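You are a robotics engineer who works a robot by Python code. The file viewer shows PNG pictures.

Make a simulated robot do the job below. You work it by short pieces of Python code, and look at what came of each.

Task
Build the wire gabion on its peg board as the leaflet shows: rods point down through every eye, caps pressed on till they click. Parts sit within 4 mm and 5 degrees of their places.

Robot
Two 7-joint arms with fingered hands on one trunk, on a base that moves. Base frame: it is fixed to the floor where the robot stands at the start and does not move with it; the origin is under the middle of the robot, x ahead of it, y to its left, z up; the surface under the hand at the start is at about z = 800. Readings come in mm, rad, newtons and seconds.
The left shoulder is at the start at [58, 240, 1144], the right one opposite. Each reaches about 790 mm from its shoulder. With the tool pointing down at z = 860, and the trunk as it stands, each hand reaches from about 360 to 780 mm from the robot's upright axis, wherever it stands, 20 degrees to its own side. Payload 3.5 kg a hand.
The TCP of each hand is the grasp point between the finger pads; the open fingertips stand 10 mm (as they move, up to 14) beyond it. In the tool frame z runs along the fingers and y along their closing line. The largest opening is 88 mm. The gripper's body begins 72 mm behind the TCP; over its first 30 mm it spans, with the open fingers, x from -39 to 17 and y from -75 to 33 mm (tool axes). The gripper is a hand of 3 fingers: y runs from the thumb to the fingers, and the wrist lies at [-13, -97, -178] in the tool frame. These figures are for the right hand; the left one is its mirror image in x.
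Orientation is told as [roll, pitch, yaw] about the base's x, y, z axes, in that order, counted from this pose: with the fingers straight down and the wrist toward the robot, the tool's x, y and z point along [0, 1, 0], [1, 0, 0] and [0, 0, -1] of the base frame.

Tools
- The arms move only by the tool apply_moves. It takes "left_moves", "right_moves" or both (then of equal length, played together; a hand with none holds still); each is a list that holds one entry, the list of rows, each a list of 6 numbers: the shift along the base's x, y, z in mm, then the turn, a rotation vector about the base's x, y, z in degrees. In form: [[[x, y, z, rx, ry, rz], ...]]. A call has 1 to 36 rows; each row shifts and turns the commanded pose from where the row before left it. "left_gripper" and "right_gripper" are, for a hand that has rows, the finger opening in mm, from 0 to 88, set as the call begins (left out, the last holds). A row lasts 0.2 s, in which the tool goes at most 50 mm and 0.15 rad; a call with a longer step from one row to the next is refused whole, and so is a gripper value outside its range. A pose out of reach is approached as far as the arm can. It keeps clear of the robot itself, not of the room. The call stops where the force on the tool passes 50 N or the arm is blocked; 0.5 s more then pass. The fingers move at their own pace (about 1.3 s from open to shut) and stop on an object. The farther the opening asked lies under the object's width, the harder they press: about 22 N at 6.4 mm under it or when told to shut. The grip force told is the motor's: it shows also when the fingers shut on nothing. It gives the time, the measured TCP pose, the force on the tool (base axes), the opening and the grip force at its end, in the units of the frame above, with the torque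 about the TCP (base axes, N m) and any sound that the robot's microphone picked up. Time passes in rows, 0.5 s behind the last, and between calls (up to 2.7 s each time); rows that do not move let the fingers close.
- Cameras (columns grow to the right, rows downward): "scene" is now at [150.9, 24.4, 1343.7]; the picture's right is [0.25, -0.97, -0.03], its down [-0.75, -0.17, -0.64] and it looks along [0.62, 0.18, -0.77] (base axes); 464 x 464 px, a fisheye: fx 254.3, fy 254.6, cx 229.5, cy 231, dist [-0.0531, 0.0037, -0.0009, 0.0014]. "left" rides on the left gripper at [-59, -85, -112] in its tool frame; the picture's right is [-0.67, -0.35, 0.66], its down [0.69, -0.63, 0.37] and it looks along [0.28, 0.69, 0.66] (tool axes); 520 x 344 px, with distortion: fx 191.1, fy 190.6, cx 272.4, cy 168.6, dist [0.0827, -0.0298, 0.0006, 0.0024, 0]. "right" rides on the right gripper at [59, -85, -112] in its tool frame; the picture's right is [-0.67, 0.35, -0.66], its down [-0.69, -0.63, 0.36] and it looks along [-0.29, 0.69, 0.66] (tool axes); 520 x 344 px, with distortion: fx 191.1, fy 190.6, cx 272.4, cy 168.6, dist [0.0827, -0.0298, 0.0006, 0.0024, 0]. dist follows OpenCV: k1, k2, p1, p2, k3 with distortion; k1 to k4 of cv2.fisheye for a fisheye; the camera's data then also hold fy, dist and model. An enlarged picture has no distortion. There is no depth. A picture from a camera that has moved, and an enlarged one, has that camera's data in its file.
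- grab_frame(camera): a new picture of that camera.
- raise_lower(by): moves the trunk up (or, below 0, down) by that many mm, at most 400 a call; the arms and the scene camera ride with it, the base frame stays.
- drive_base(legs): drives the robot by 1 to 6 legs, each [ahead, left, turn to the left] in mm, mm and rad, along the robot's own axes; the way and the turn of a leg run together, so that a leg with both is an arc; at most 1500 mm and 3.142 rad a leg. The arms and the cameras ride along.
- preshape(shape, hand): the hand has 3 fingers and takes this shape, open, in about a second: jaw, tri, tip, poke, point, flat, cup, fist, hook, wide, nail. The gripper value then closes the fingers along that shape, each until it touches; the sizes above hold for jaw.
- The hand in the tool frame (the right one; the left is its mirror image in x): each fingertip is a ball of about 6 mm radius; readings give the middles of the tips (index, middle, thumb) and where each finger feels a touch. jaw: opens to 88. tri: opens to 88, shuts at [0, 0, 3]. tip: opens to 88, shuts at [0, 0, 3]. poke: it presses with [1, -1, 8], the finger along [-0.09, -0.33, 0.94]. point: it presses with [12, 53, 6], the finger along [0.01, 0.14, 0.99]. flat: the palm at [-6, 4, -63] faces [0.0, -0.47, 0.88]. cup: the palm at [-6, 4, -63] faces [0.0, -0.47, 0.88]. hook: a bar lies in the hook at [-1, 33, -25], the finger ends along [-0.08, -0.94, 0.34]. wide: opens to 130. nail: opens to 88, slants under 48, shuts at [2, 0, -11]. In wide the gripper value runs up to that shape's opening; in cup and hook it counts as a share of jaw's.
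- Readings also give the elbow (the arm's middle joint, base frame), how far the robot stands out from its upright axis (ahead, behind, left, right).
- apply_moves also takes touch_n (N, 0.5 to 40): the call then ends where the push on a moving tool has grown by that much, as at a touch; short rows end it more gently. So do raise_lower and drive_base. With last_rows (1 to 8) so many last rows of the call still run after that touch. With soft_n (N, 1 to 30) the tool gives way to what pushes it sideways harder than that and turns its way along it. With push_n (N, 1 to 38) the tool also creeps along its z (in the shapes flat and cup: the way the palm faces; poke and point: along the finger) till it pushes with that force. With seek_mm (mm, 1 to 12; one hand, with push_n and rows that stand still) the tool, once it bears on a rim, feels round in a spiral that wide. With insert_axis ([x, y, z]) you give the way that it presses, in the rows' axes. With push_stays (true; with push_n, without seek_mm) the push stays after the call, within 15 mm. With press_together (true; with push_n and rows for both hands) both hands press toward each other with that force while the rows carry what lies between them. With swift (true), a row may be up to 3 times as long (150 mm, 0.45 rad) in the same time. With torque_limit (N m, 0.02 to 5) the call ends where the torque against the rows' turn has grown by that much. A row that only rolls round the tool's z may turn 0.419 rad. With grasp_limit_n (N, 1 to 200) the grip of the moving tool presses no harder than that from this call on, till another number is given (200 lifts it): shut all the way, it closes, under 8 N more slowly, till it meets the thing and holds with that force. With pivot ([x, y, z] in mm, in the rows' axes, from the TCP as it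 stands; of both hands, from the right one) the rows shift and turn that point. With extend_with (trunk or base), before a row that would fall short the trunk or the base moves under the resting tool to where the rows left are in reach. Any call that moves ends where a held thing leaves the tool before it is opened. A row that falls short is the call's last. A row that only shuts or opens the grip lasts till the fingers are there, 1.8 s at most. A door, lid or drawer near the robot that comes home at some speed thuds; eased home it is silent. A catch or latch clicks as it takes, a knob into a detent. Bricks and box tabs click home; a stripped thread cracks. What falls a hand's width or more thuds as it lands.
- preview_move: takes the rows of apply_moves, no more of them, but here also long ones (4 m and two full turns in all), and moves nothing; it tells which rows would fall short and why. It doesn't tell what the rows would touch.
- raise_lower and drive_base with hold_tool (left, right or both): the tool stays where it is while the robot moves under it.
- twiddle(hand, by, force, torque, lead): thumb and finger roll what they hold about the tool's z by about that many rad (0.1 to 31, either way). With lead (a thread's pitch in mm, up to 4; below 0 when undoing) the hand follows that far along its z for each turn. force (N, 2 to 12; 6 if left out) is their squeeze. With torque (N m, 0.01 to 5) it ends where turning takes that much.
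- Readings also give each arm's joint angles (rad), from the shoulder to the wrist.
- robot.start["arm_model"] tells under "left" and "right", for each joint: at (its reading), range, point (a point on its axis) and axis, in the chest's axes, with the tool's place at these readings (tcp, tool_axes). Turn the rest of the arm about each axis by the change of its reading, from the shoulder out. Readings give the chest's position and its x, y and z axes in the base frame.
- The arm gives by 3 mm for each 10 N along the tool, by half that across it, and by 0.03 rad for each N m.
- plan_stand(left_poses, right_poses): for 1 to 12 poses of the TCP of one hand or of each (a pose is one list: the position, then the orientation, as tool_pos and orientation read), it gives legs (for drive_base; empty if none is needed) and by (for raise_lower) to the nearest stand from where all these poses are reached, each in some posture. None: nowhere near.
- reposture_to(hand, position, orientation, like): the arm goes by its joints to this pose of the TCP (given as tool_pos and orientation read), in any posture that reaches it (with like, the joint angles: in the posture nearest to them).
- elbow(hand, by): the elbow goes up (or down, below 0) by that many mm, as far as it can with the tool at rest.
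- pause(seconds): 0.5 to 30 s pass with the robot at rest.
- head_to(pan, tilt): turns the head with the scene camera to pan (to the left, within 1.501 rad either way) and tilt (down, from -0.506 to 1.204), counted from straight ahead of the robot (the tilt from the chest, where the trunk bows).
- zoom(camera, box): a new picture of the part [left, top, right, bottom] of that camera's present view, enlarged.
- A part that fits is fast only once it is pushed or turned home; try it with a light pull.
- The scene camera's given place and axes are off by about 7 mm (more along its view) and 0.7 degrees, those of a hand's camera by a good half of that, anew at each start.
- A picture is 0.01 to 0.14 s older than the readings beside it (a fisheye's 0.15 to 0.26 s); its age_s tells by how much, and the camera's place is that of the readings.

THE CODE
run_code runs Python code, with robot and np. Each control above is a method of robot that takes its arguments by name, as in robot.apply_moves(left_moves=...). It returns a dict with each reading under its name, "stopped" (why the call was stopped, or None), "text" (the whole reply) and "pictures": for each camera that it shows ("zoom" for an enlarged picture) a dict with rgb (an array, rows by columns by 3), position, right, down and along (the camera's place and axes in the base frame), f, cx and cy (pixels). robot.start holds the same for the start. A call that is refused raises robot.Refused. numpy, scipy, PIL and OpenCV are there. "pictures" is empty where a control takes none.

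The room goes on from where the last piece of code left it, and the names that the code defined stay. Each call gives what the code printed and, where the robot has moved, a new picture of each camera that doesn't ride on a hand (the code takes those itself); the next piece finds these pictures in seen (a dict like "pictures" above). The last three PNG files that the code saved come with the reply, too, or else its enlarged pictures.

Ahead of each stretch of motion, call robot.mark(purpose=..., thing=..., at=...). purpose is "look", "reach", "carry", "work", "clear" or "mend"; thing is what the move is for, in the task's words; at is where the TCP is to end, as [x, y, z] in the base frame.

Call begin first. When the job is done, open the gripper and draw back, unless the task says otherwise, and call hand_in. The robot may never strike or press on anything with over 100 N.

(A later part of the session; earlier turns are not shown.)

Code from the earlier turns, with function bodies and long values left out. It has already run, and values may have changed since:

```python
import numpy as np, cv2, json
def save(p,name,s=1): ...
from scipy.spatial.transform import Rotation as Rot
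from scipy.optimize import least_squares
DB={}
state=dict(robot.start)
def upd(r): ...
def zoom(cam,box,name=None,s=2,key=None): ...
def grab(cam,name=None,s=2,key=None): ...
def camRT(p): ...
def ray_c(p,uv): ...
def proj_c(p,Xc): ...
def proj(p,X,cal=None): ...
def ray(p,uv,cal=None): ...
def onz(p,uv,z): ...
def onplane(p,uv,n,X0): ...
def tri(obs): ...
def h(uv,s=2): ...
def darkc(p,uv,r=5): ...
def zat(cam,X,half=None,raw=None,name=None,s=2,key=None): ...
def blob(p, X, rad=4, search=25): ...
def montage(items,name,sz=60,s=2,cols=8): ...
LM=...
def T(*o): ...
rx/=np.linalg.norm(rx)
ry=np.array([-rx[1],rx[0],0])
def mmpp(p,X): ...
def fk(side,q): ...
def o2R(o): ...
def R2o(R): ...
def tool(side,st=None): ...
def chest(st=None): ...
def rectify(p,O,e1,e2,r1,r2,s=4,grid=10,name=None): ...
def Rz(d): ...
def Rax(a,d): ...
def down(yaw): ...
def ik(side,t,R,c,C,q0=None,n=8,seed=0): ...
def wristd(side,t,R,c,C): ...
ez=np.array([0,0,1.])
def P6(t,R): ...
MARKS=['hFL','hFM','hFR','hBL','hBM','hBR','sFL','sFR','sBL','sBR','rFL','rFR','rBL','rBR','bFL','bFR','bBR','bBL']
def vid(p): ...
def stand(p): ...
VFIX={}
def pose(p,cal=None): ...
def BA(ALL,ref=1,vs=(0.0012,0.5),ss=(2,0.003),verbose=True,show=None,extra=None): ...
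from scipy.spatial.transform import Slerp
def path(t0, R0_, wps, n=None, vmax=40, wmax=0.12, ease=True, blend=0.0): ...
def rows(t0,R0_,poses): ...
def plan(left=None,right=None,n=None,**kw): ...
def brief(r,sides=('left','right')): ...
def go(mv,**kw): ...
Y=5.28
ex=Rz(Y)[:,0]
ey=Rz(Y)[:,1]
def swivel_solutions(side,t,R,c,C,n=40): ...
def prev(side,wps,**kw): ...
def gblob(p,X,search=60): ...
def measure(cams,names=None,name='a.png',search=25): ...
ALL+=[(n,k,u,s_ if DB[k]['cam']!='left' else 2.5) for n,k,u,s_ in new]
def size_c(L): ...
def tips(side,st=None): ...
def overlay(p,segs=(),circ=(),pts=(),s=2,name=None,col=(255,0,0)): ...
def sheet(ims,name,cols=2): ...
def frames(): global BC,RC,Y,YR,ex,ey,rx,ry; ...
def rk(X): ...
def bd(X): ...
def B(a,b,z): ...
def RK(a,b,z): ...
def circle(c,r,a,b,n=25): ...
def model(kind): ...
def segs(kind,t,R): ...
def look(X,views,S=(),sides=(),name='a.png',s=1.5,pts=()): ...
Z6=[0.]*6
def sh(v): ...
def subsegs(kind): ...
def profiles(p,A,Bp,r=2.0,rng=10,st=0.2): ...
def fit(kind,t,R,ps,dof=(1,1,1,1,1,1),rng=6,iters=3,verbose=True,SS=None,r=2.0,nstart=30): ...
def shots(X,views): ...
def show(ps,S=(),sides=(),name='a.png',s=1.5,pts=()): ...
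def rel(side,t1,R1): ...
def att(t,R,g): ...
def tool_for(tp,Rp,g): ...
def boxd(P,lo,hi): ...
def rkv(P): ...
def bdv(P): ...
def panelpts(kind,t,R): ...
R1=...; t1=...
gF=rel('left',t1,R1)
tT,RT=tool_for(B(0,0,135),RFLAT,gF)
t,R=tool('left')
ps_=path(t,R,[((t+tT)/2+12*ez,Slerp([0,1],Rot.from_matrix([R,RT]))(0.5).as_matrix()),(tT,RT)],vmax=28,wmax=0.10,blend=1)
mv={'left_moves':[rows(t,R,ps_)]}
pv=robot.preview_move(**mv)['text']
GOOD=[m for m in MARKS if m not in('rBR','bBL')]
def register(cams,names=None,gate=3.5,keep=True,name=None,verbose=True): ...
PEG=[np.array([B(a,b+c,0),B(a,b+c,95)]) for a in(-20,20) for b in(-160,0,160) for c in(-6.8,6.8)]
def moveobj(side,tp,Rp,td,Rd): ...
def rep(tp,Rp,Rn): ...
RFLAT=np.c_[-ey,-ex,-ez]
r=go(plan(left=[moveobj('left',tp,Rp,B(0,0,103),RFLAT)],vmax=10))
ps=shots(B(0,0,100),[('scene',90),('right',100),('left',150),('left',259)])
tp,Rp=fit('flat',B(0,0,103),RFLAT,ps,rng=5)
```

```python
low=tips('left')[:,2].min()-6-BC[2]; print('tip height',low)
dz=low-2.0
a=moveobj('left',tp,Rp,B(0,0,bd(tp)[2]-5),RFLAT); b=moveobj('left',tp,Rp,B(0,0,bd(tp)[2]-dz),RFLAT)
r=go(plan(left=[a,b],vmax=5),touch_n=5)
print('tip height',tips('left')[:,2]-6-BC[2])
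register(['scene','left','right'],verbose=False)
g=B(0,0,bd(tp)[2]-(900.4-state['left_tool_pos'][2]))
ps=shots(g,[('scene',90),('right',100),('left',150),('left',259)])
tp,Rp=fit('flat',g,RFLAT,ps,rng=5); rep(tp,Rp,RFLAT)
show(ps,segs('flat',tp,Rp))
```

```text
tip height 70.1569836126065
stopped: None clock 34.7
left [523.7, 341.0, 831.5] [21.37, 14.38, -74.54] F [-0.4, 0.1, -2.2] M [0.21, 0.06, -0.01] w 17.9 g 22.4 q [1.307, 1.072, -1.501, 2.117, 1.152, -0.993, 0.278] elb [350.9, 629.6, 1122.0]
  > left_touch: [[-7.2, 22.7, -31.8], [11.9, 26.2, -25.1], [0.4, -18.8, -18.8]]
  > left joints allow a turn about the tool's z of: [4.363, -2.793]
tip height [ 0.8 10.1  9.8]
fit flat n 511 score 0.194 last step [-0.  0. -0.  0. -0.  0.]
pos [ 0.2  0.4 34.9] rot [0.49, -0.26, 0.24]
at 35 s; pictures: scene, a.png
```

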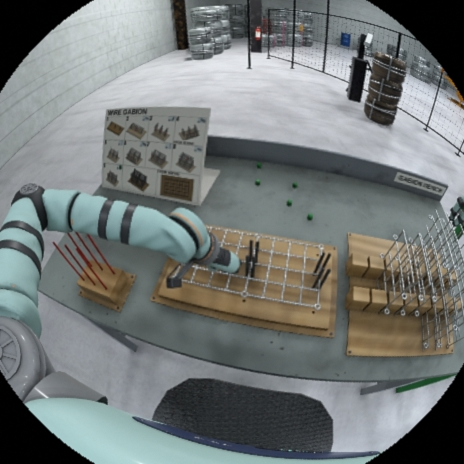

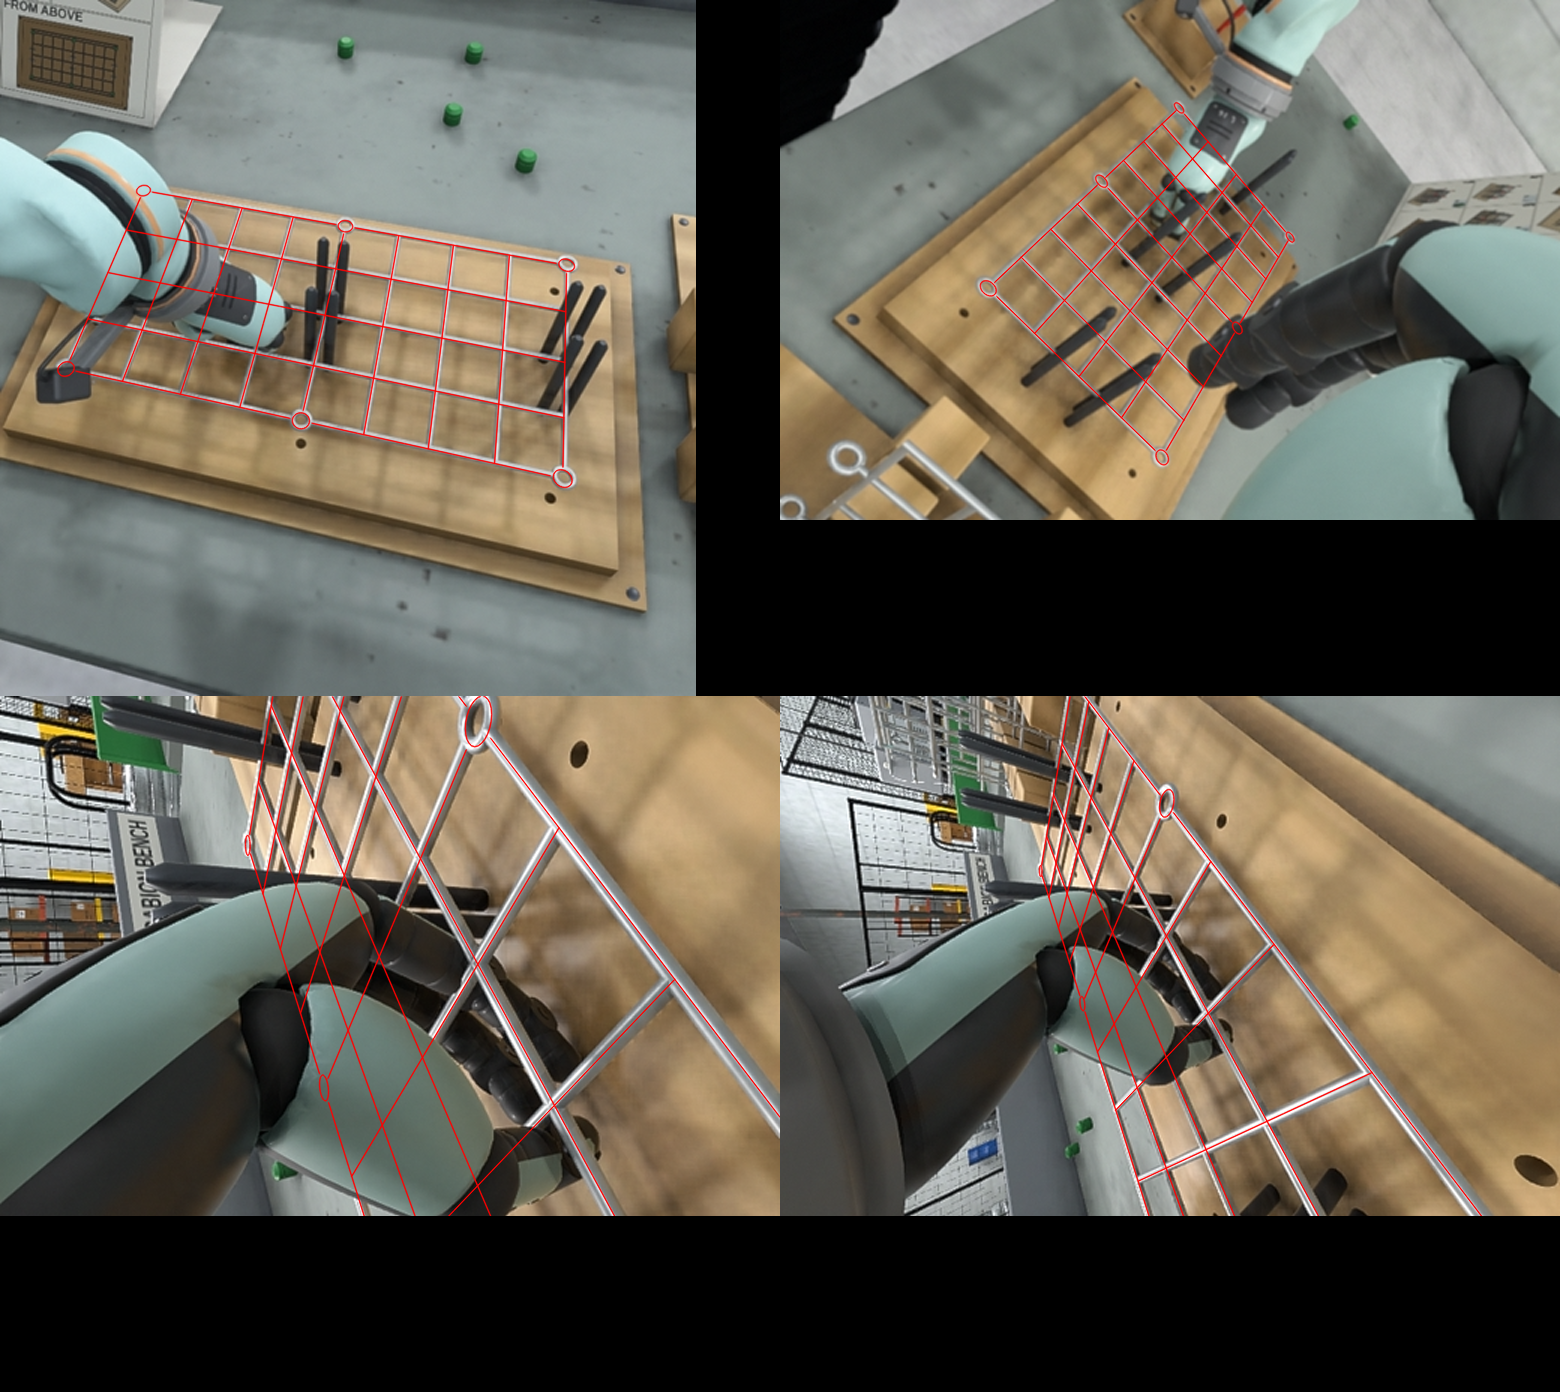

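```python
t,R=tool('left'); print(bd(t),[bd(x) for x in tips('left')])
tU,RU=B(-22,60.5,11),down(Y-90)
mid=((t+tU)/2+1.5*ez,Slerp([0,1],Rot.from_matrix([R,RU]))(0.5).as_matrix())
mv=plan(left=[mid],n=4); r=go(mv,left_gripper=29,touch_n=8); print([bd(x) for x in tips('left')])
ps=shots(B(0,0,20),[('scene',90),('right',100),('left',150),('left',259)])
tp,Rp=fit('flat',B(0,0,20),RFLAT,ps,rng=9,nstart=150); rep(tp,Rp,RFLAT)
show(ps,segs('flat',tp,Rp),['left'])
```

```text
[-17.8  69.6  12. ] [array([-21.3,  60.7,   6.8]), array([-8.6, 66.7, 16.1]), array([-18. ,  83.1,  15.8])]
stopped: None clock 36.0
left [521.1, 337.0, 833.9] [10.26, 7.79, -80.04] F [-0.6, -1.0, -0.3] M [0.04, 0.0, -0.02] w 27.0 g 0.1 q [1.332, 1.107, -1.511, 2.002, 1.536, -0.777, -0.129] elb [345.4, 632.6, 1132.1]
  > left_touch: [[-5.8, 22.3, -24.1], -, -]
  > left joints allow a turn about the tool's z of: [4.189, -2.618]
[array([-23.2,  50.6,   9.5]), array([-11. ,  54.5,  14.5]), array([-19.9,  85. ,  16.3])]
fit flat n 515 score 0.182 last step [-0.1  0.1 -0.   0.   0.  -0. ]
pos [-2.5  0.8 30.1] rot [-8.06, -5.19, 0.39]
at 36 s; pictures: scene, a.png
```

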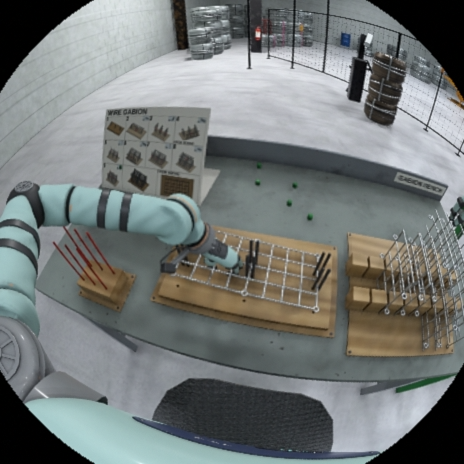

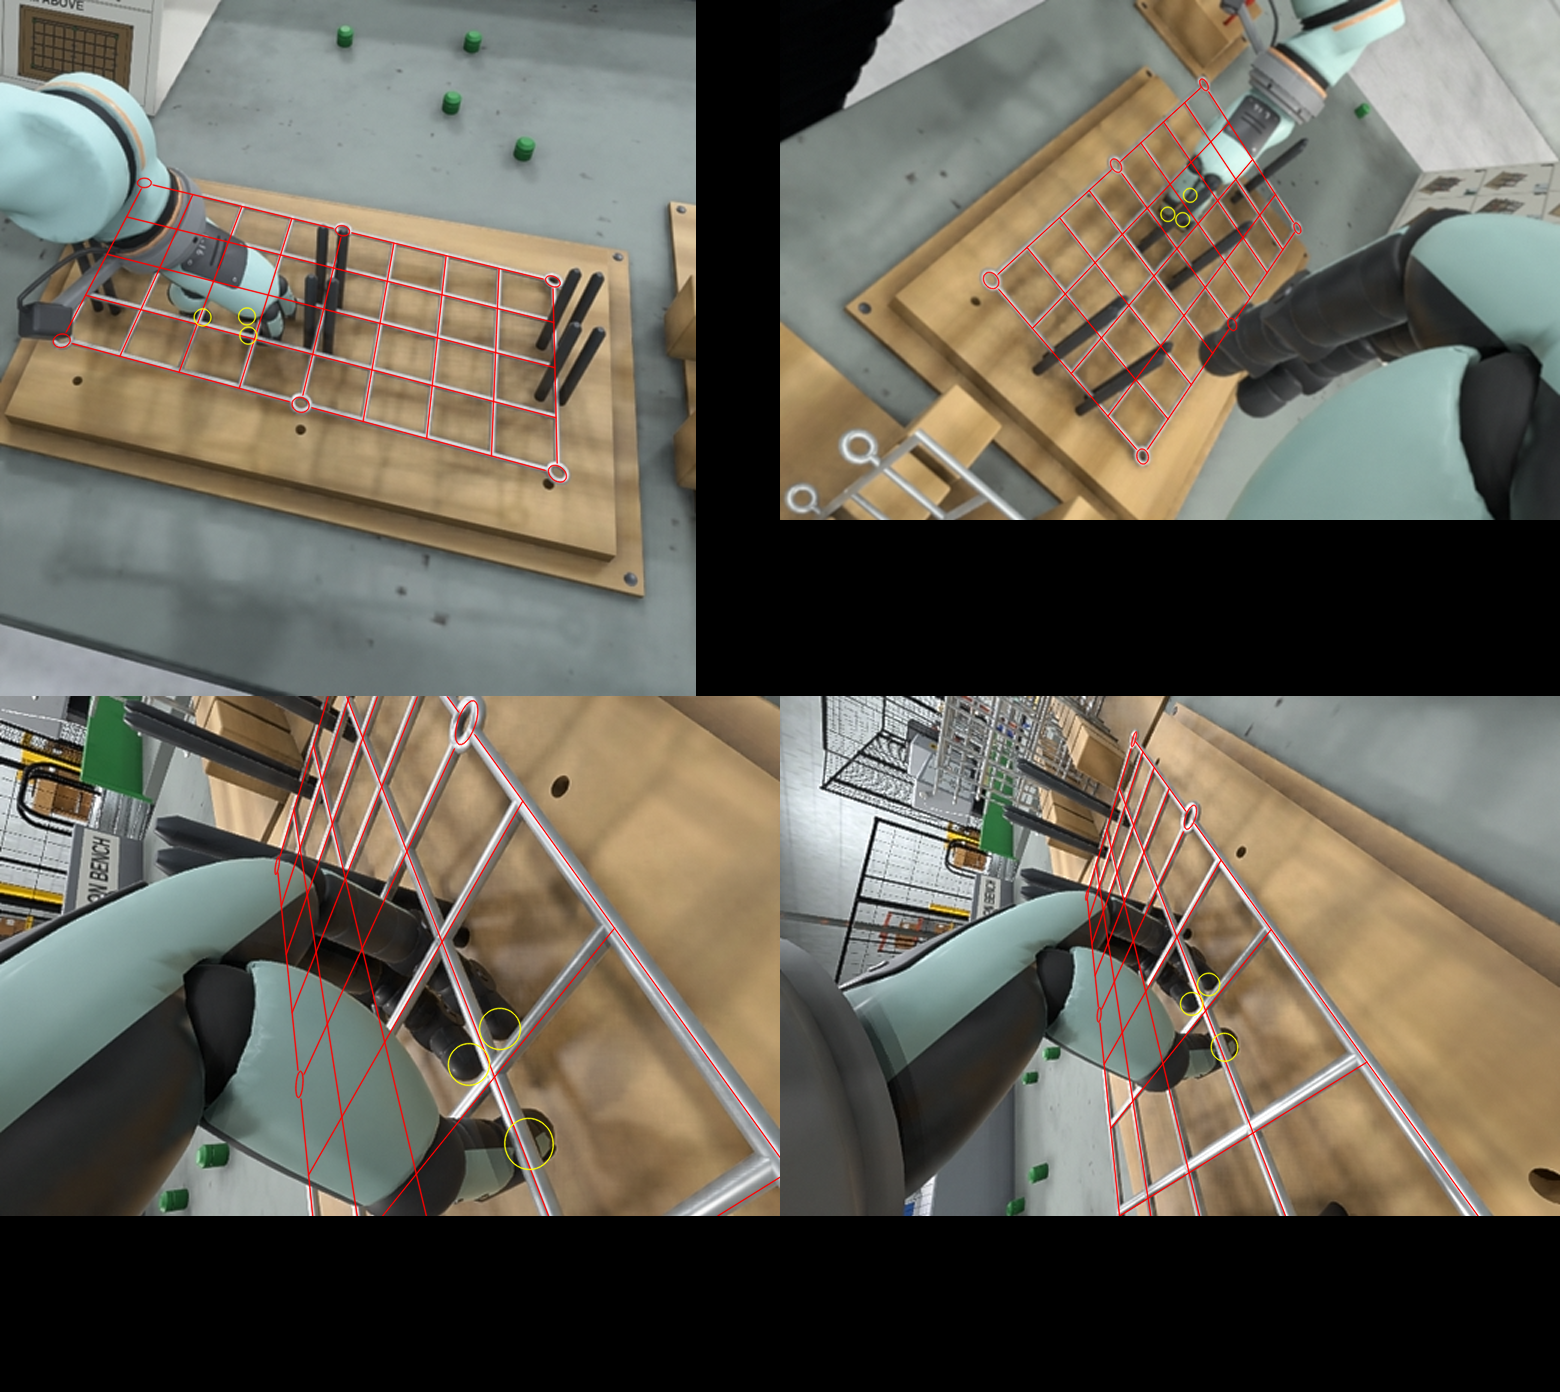

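```python
r=go(plan(left=[(tU,RU)],n=4),left_gripper=38,touch_n=8); print([bd(x) for x in tips('left')])
r=go({'left_moves':[[Z6,Z6]]},left_gripper=50); print([bd(x) for x in tips('left')])
register(['scene','left','right'],verbose=False)
ps=shots(B(0,0,5),[('scene',90),('right',100),('left',150),('left',259)])
tp,Rp=fit('flat',B(0,0,5),RFLAT,ps,rng=9,nstart=150); rep(tp,Rp,RFLAT)
show(ps,segs('flat',tp,Rp),['left'])
```

```text
stopped: None clock 37.3
left [519.7, 331.1, 829.4] [-0.4, -0.46, -85.2] F [1.2, 2.7, 0.8] M [0.08, 0.03, 0.01] w 38.2 g 8.7 q [1.25, 1.082, -1.422, 1.826, 2.075, -0.815, -0.62] elb [347.3, 632.2, 1111.8]
  > left_touch: [[-4.7, 22.0, -0.3], [10.2, 22.1, 0.4], [-1.3, -24.7, 1.9]]
  > left joints allow a turn about the tool's z of: [3.84, -0.349]
[array([-27.1,  35.5,   7.1]), array([-13.6,  34.8,   6.8]), array([-22.3,  85.6,   7.4])]
stopped: None clock 38.7
left [520.2, 330.9, 829.4] [-0.17, -0.57, -84.86] F [0.8, 2.9, -1.5] M [-0.02, 0.06, 0.12] w 48.3 g 0.0 q [1.25, 1.082, -1.422, 1.827, 2.073, -0.812, -0.616] elb [347.3, 632.2, 1111.8]
  > left_mean force: [0.86, 2.28, -0.14]
  > left_touch: [-, [3.9, 52.3, -30.9], -]
  > right_mean force: [0.18, 0.01, -0.24]
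  > left joints allow a turn about the tool's z of: [3.84, -0.349]
[array([-27.7,  29.7,   6.6]), array([-12.5,  28.6,   7.2]), array([-22.8,  91.4,   7.6])]
fit flat n 528 score 0.211 last step [-0.  0. -0. -0. -0. -0.]
pos [-1.3 -0.3 12.3] rot [0.0, -2.87, 1.58]
at 39 s; pictures: scene, a.png
```

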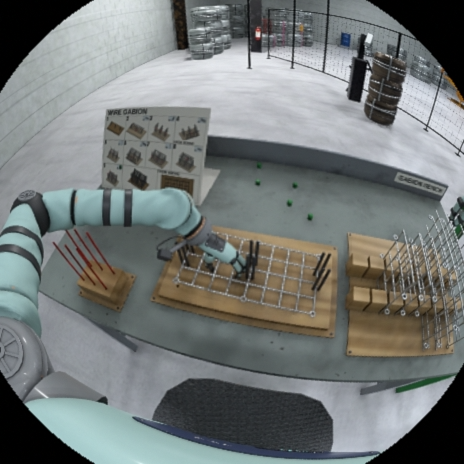

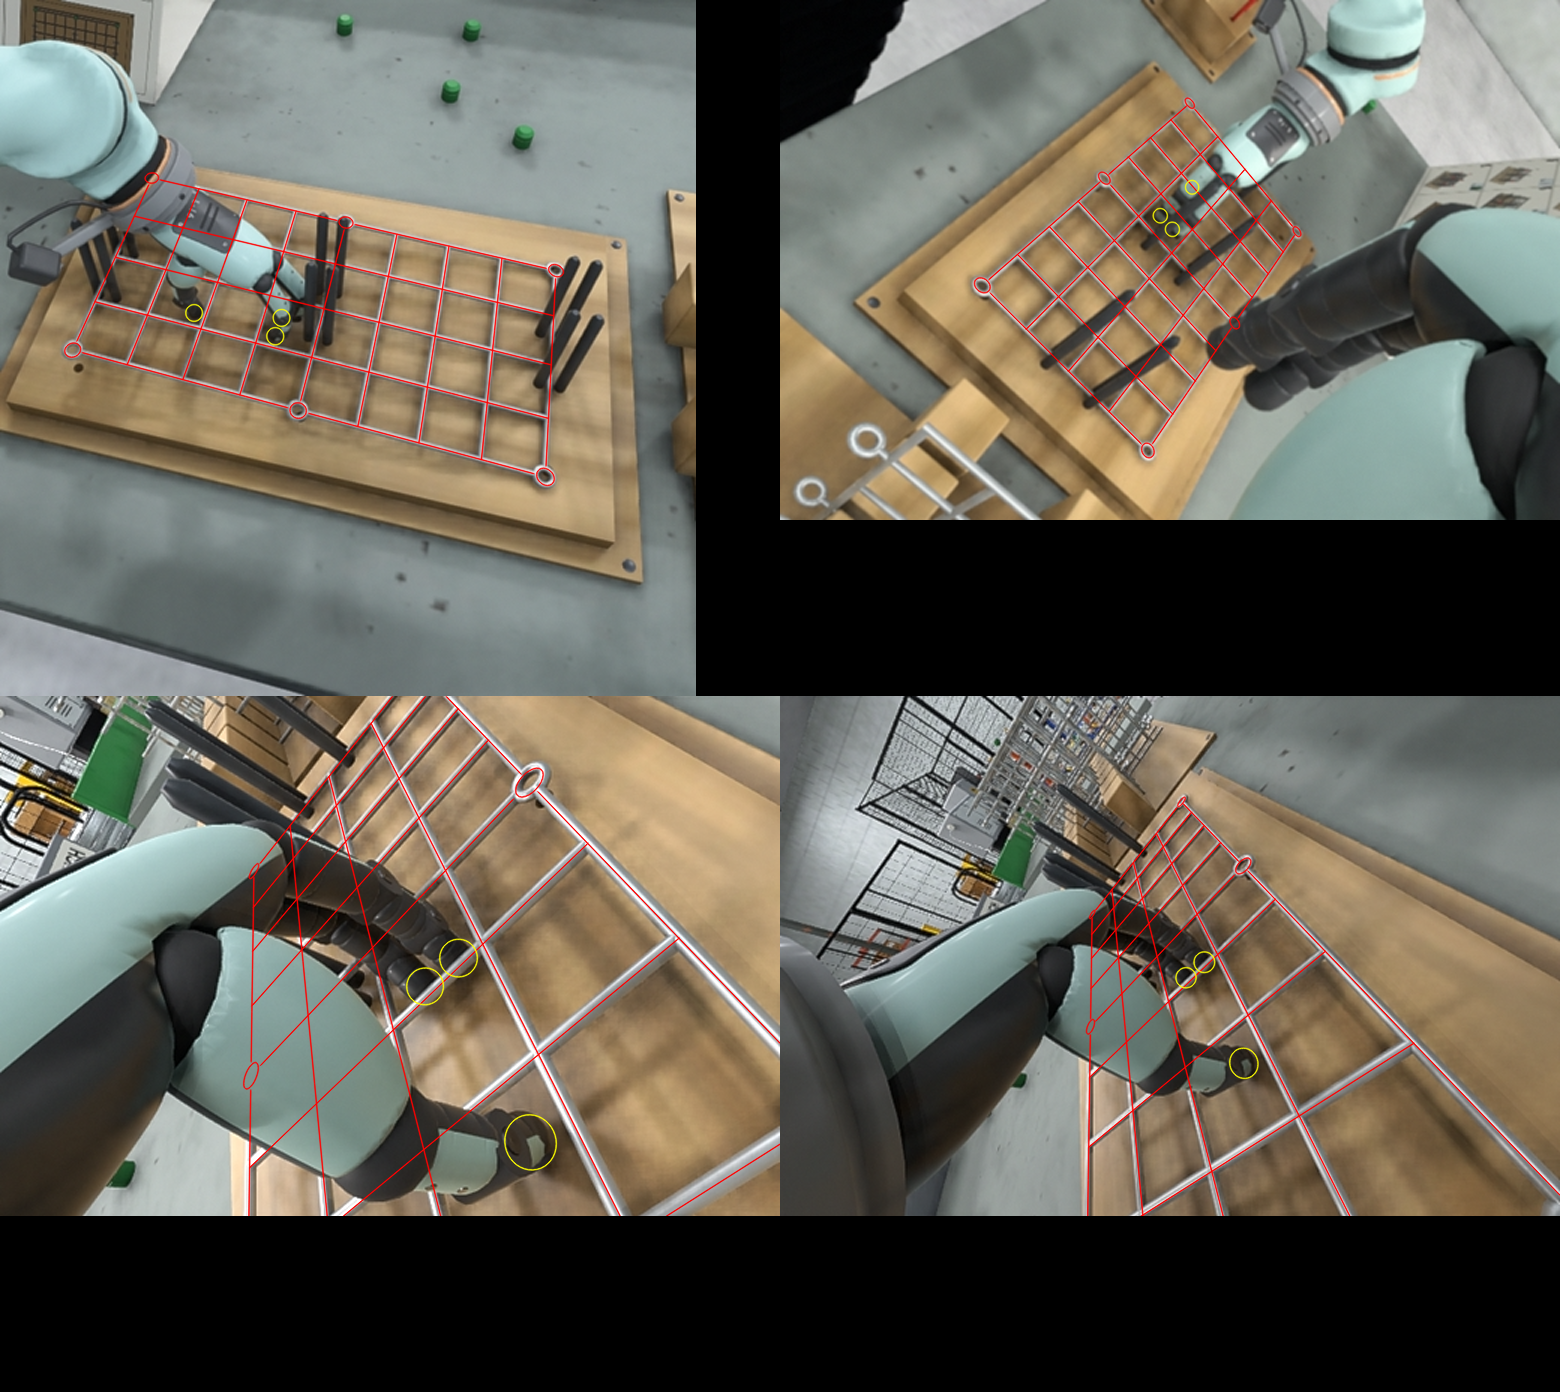

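```python
robot.mark(purpose='mend',thing='floor panel',at=B(-22,60,10).tolist())
nomT,nomR=B(-22,60,2+4.3),down(Y-90)
dR=Rp@RFLAT.T; a=(tp+dR@(nomT-B(0,0,2)),dR@nomR); print(bd(a[0]))
r=go(plan(left=[a],n=3),left_gripper=45,touch_n=8)
r=go({'left_moves':[[Z6,Z6]]},left_gripper=0,grasp_limit_n=12); print([bd(x) for x in tips('left')])
ps=shots(B(0,0,5),[('scene',90),('right',100),('left',150),('left',259)])
tp,Rp=fit('flat',tp,Rp,ps,rng=6,nstart=60); rep(tp,Rp,RFLAT)
```

```text
[-21.7  60.   19.7]
stopped: stopped in row 3 (left hand): the held thing left the tool; the commanded pose is now the measured one clock 39.7
left [521.5, 331.4, 833.2] [-0.4, 0.86, -84.97] F [-0.1, 0.6, -0.1] M [-0.04, 0.01, 0.04] w 45.1 g 0.0 q [1.272, 1.077, -1.435, 1.827, 2.066, -0.833, -0.581] elb [347.3, 627.2, 1115.7]
  > left_touch: [-, [2.6, 50.5, -30.2], -]
  > left joints allow a turn about the tool's z of: [3.84, -0.349]
  > stopped in row 3 (left hand): the held thing left the tool; the commanded pose is now the measured one
stopped: None clock 41.4
left [523.2, 331.3, 834.4] [-0.23, 0.86, -85.08] F [-0.1, 1.6, 3.8] M [0.13, 0.05, 0.01] w 22.4 g 0.1 q [1.278, 1.079, -1.435, 1.827, 2.066, -0.836, -0.578] elb [348.2, 630.2, 1117.5]
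  > left_mean force: [0.03, -0.11, 2.1]
  > left_touch: [[-7.4, 22.4, 10.7], -, [-4.3, -18.6, 11.1]]
  > right_mean force: [0.0, -0.07, -0.14]
  > left joints allow a turn about the tool's z of: [3.84, -0.349]
[array([-23.8,  38.7,  11. ]), array([-9.7, 36.8,  9.9]), array([-18.8,  75.8,  12. ])]
fit flat n 527 score 0.179 last step [ 0. -0.  0. -0. -0.  0.]
pos [-0.1  0.9  4.3] rot [-0.03, -0.26, 1.02]
at 41 s; pictures: scene, 540_zoom.png, 542_zoom.png, 544_zoom.png
```

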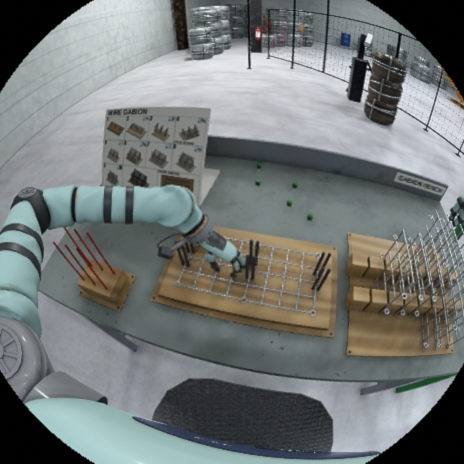

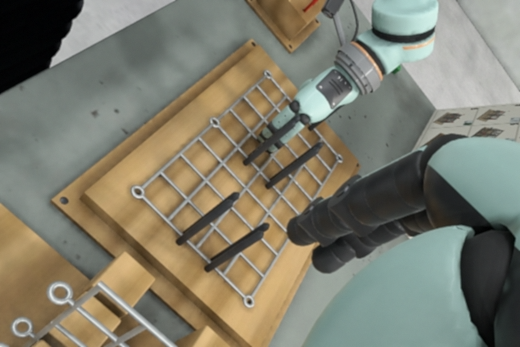

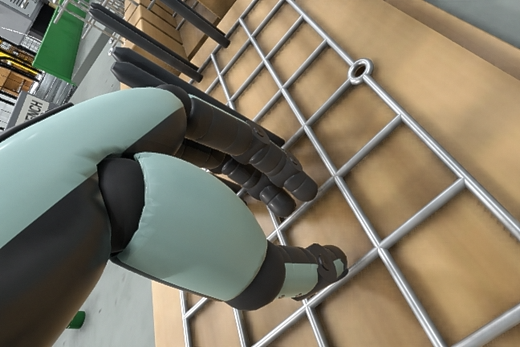

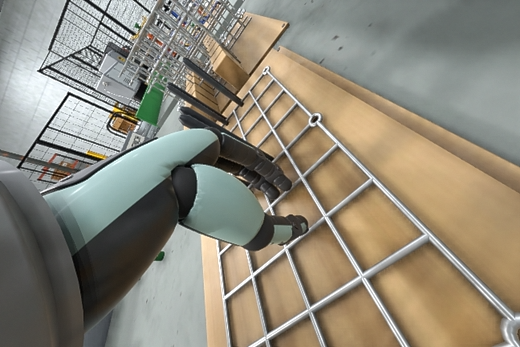

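```python
register(['scene','left','right'],name='b.png')
ps=shots(B(0,0,5),[('scene',90),('right',100),('left',150),('left',259)])
tp,Rp=fit('flat',tp,Rp,ps,rng=3); rep(tp,Rp,RFLAT)
for p in ps[:3]: rep(*fit('flat',tp,Rp,[p],rng=1,verbose=False,nstart=3),RFLAT)
HOLES=[circle(LM[n],3.5,ex,ey) for n in MARKS[:6]]
show([zat('scene',LM['hFL'],half=20),zat('scene',LM['hFR'],half=20),zat('left',LM['hFM'],half=30),zat('left',LM['hFL'],half=45)],HOLES)
```

```text
scene fix [0.2 0.1 0.2] [ 0.2 -0.6  0.2] {'hFM': 1.9, 'hFR': 0.9, 'hBR': 2.1, 'sFL': 0.2, 'sFR': 0.1, 'sBR': 0.4, 'rFL': 0.2, 'rFR': 0.2, 'rBL': 0.2, 'bFL': 0.2, 'bFR': 0.2, 'bBR': 0.1}
left fix [-0.7  0.6 -2.4] [-0.3  2.  -0.2] {'hFM': 0.1, 'rFL': 0.2}
right fix [-1.6  0.2 -0.5] [-0.1 -1.4 -0.7] {'hBL': 4.9, 'sFL': 0.2, 'sFR': 0.4, 'sBR': 0.3, 'rFL': 0.2, 'bFR': 0.2, 'bBR': 0.1}
fit flat n 530 score 0.199 last step [ 0. -0. -0.  0.  0.  0.]
pos [0.5 0.7 2.6] rot [0.06, 0.12, 1.13]
pos [0.4 0.5 3.2] rot [0.13, 0.05, 1.13]
pos [-0.1 -0.4  3.6] rot [-0.05, 0.06, 1.09]
pos [0.2 4.3 2.6] rot [-0.27, -0.38, 0.99]
at 41 s; pictures: b.png, a.png
```

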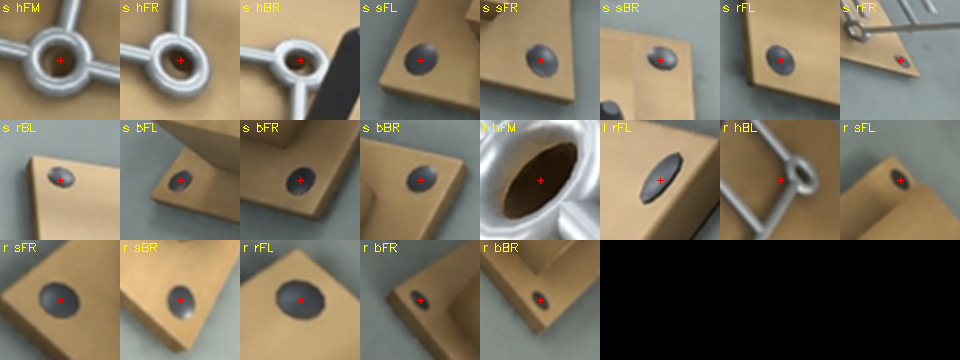

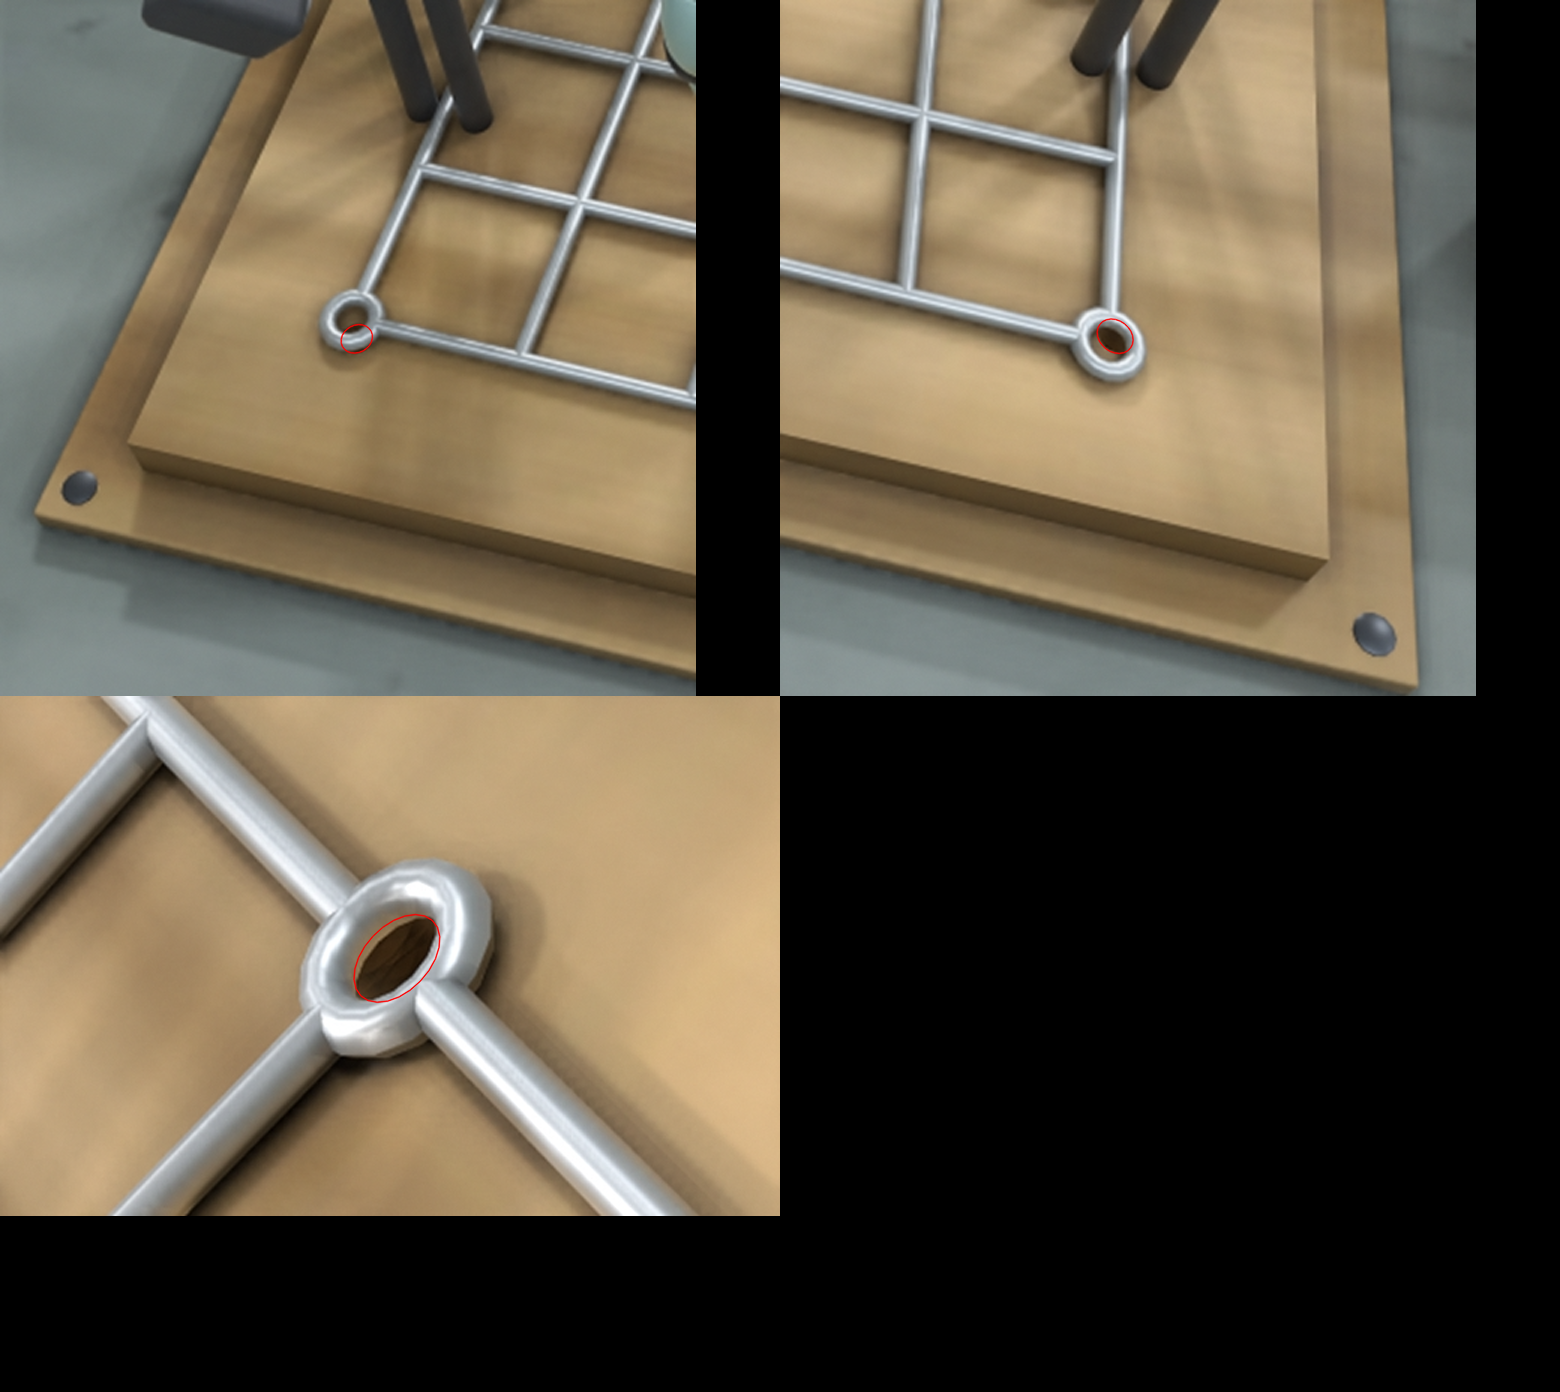

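```python
ALL[:]=[o for o in ALL if not(o[0][0]=='h' and DB[o[1]]['state']['clock']>34)]
GOOD=[m for m in GOOD if m[0]!='h']
def endserr(tp,Rp): return [(bd(tp+Rp@np.array([-u,0,0]))[:2]-[0,u]).round(1).tolist() for u in(160,0,-160)]
def floorfit(show_=True):
    global tp,Rp
    register(['scene','right'],verbose=False)
    ps=shots(B(0,0,5),[('scene',90),('right',100)])+[zat('scene',B(0,u,5),half=39) for u in(-130,130)]
    tp,Rp=fit('flat',tp,Rp,ps,rng=3,verbose=False); rep(tp,Rp,RFLAT); print('L,M,R error',endserr(tp,Rp))
    if show_: show([zat('scene',LM[n],half=16) for n in('hFL','hFM','hFR','hBR')],HOLES,s=1)
floorfit(False)
RU=down(Y-90)
robot.mark(purpose='mend',thing='floor panel',at=B(-68,138,9.5).tolist())
r=go(plan(left=[(B(-22,60,26),RU),(B(-58,80,28),RU),(B(-60,138,24),RU),(B(-60,138,12),RU)],vmax=18,blend=0.6),left_gripper=0)
print([bd(x) for x in tips('left')])
```

```text
pos [0.1 0.5 2.8] rot [0.13, 0.04, 1.09]
L,M,R error [[3.1, 0.4], [0.1, 0.5], [-3.0, 0.5]]
stopped: None clock 43.5
left [474.1, 404.9, 830.6] [-0.06, -0.17, -85.08] F [-0.5, -0.8, 0.6] M [0.0, -0.01, 0.0] w 0.0 g 7.2 q [1.112, 1.332, -1.367, 1.969, 2.161, -0.824, -0.801] elb [282.1, 678.0, 1127.7]
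  > left joints allow a turn about the tool's z of: [3.84, -0.349]
[array([-66.3, 134.7,   6.7]), array([-52.4, 133.7,   8.3]), array([-61.4, 141.7,   7.9])]
at 44 s; pictures: scene, 628_zoom.png, 630_zoom.png, 632_zoom.png
```

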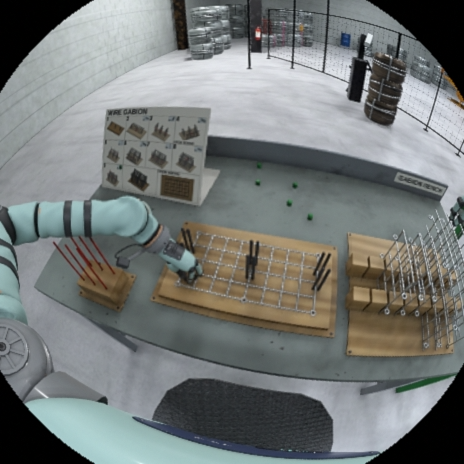

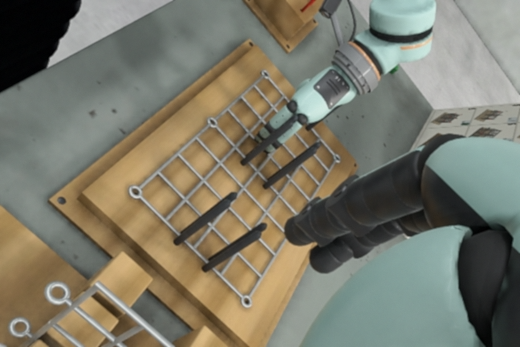

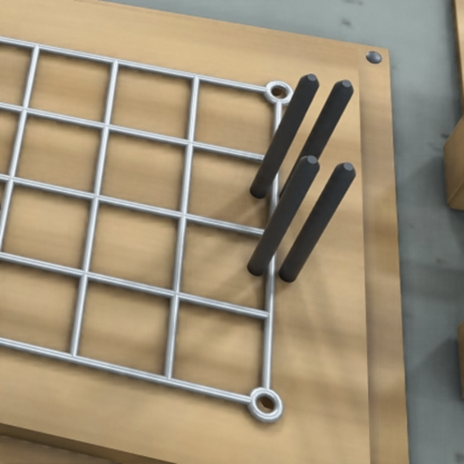

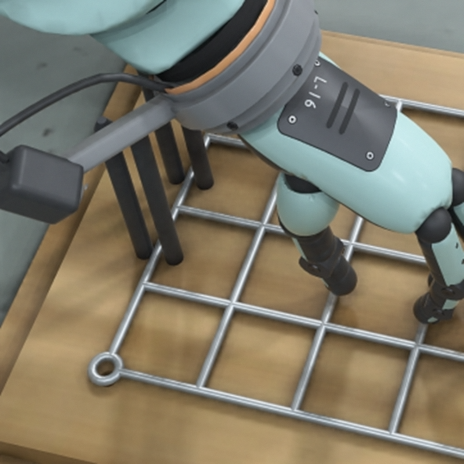

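```python
r=go({'left_moves':[[sh(-3*ex),sh(-2.3*ex),sh(-2*ex)]]},touch_n=10)
print([bd(x) for x in tips('left')]); floorfit()
```

```text
stopped: None clock 44.8
left [466.4, 405.7, 830.1] [-0.06, -0.06, -85.08] F [-1.4, 0.4, 0.5] M [-0.05, -0.03, 0.01] w 0.0 g 11.6 q [1.103, 1.346, -1.37, 1.997, 2.138, -0.808, -0.789] elb [277.2, 680.7, 1132.1]
  > left joints allow a turn about the tool's z of: [3.84, -0.349]
[array([-73.5, 143.1,   9.5]), array([-60.1, 137.1,   8.8]), array([-68. , 130.6,  11.3])]
pos [-1.8  1.1  2.6] rot [0.14, 0.02, 0.35]
L,M,R error [[-0.8, 1.1], [-1.8, 1.1], [-2.8, 1.1]]
at 45 s; pictures: scene, a.png
```

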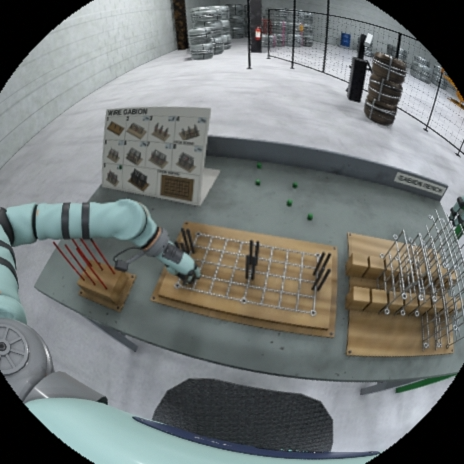

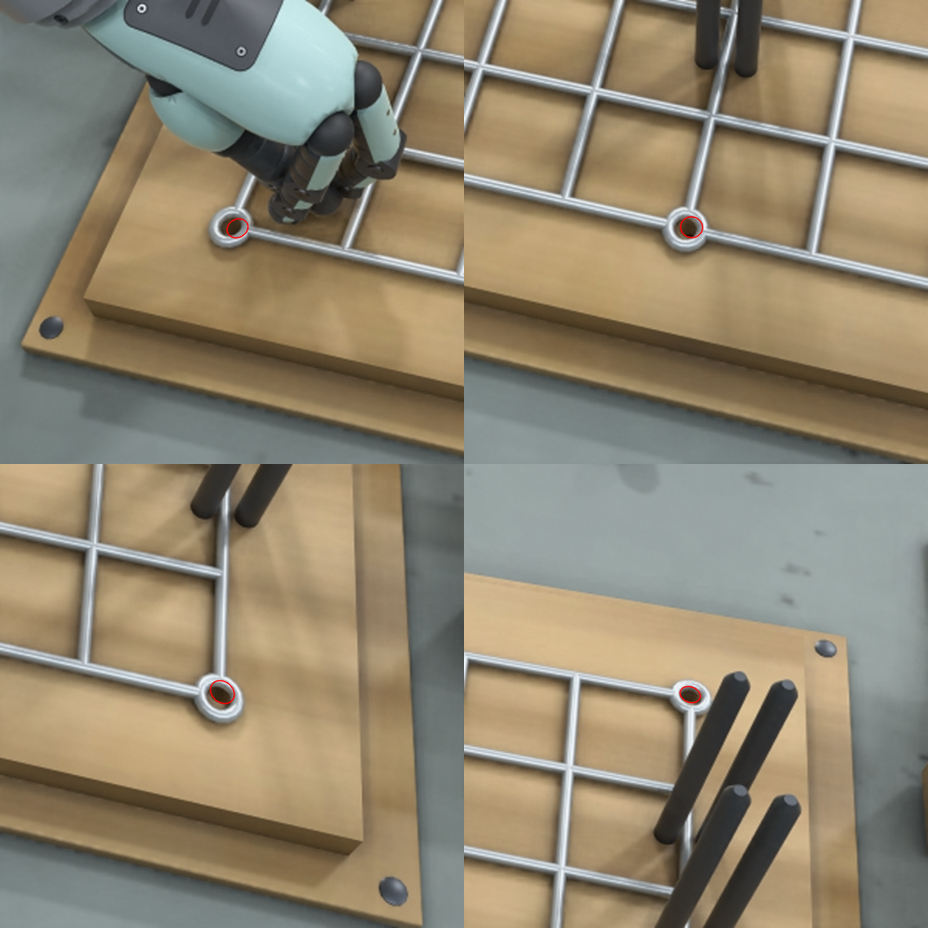

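```python
robot.mark(purpose='mend',thing='floor panel',at=B(-96,-105,10).tolist())
r=go(plan(left=[(B(-64,138,30),RU),(B(-100,80,32),RU),(B(-104,-105,26),RU),(B(-103,-105,11),RU)],vmax=35,blend=0.4),left_gripper=8)
tt=np.array([bd(x) for x in tips('left')]); print(tt)
dz=np.clip(7.0-tt[:,2].min(),-3,3); hgt=tt[1,2]+dz; d=-80-np.sqrt(64-(hgt-2.5)**2)-0.5-tt[1,0]; print(dz,d)
r=go({'left_moves':[[sh(dz*ez+d*0.4*ex),sh(d*0.3*ex),sh(d*0.3*ex)]]},touch_n=10)
print([bd(x) for x in tips('left')]); floorfit()
```

```text
stopped: None clock 47.8
left [454.5, 159.9, 830.0] [-0.17, 0.17, -84.68] F [0.0, 0.2, -0.9] M [0.02, 0.01, 0.01] w 4.9 g 0.0 q [1.349, 0.677, -1.494, 1.962, 1.417, -0.815, 0.262] elb [410.7, 532.9, 1081.0]
  > left joints allow a turn about the tool's z of: [4.363, -1.745]
[[-106.7 -100.9   12.8]
 [ -94.3 -115.3    7.5]
 [-101.3 -110.7   13.5]]
-0.509082383684472 7.220524803986336
stopped: None clock 48.9
left [463.4, 159.9, 830.2] [-0.17, 0.06, -84.68] F [-0.5, -0.4, 0.2] M [-0.01, -0.01, -0.02] w 6.5 g 0.1 q [1.354, 0.675, -1.492, 1.936, 1.447, -0.806, 0.225] elb [414.3, 529.9, 1086.8]
  > left_touch: [-, [12.4, 9.9, 6.7], -]
  > left joints allow a turn about the tool's z of: [4.363, -1.745]
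[array([ -99.4, -114.5,    8.1]), array([ -85.5, -116.1,    7.7]), array([-94.8, -95. ,   7.8])]
pos [-0.6  1.   2.2] rot [0.09, 0.13, -0.02]
L,M,R error [[-0.7, 1.0], [-0.6, 1.0], [-0.6, 1.0]]
at 49 s; pictures: scene, a.png
```

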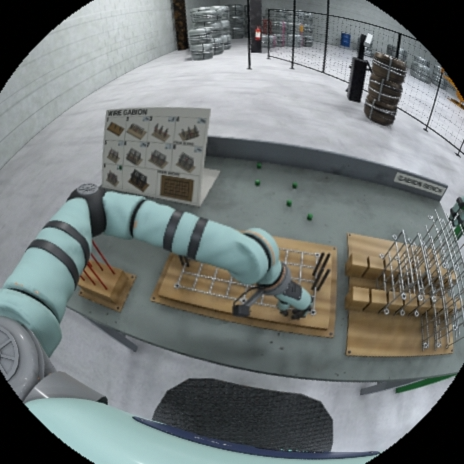

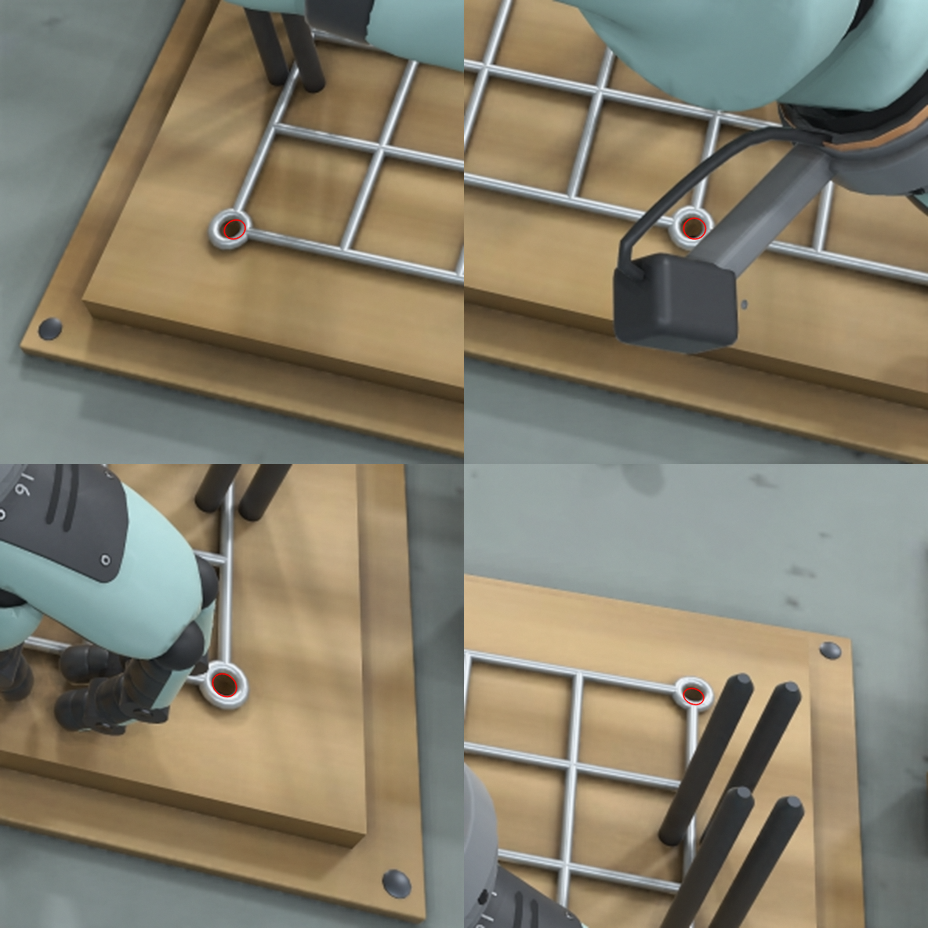

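```python
FLOOR=(tp.copy(),Rp.copy())
RCR=np.c_[rx,ez,-ry]
ps=shots(RK(0,50,890),[('scene',50),('right',120),('left',80)])
CR=[]
for k,y in enumerate((98,48,1)):
    a,b=fit('cross',RK(0,y,807),RCR,ps,rng=2); CR.append((a,b)); print(rk(a),rk(a+160*b[:,1]),np.degrees(Rot.from_matrix(RCR.T@b).as_rotvec()))
show(ps,segs('cross',*CR[0])+segs('cross',*CR[2]))
```

```text
fit cross n 214 score 0.157 last step [ 0.  0.  0. -0.  0.  0.]
[ 0.4 99.6  2.6] [  0.3  97.4 162.6] [ 0.8 -0.   0. ]
fit cross n 218 score 0.12 last step [ 0.  0. -0. -0.  0. -0.]
[-0.1 49.9  2.9] [  0.3  47.2 162.8] [ 1.  -0.1 -0.1]
fit cross n 203 score 0.119 last step [-0.  0. -0. -0. -0. -0.]
[-0.1 -0.1  2.8] [  0.1   3.5 162.7] [-1.3  0.  -0.1]
at 49 s; pictures: a.png
```

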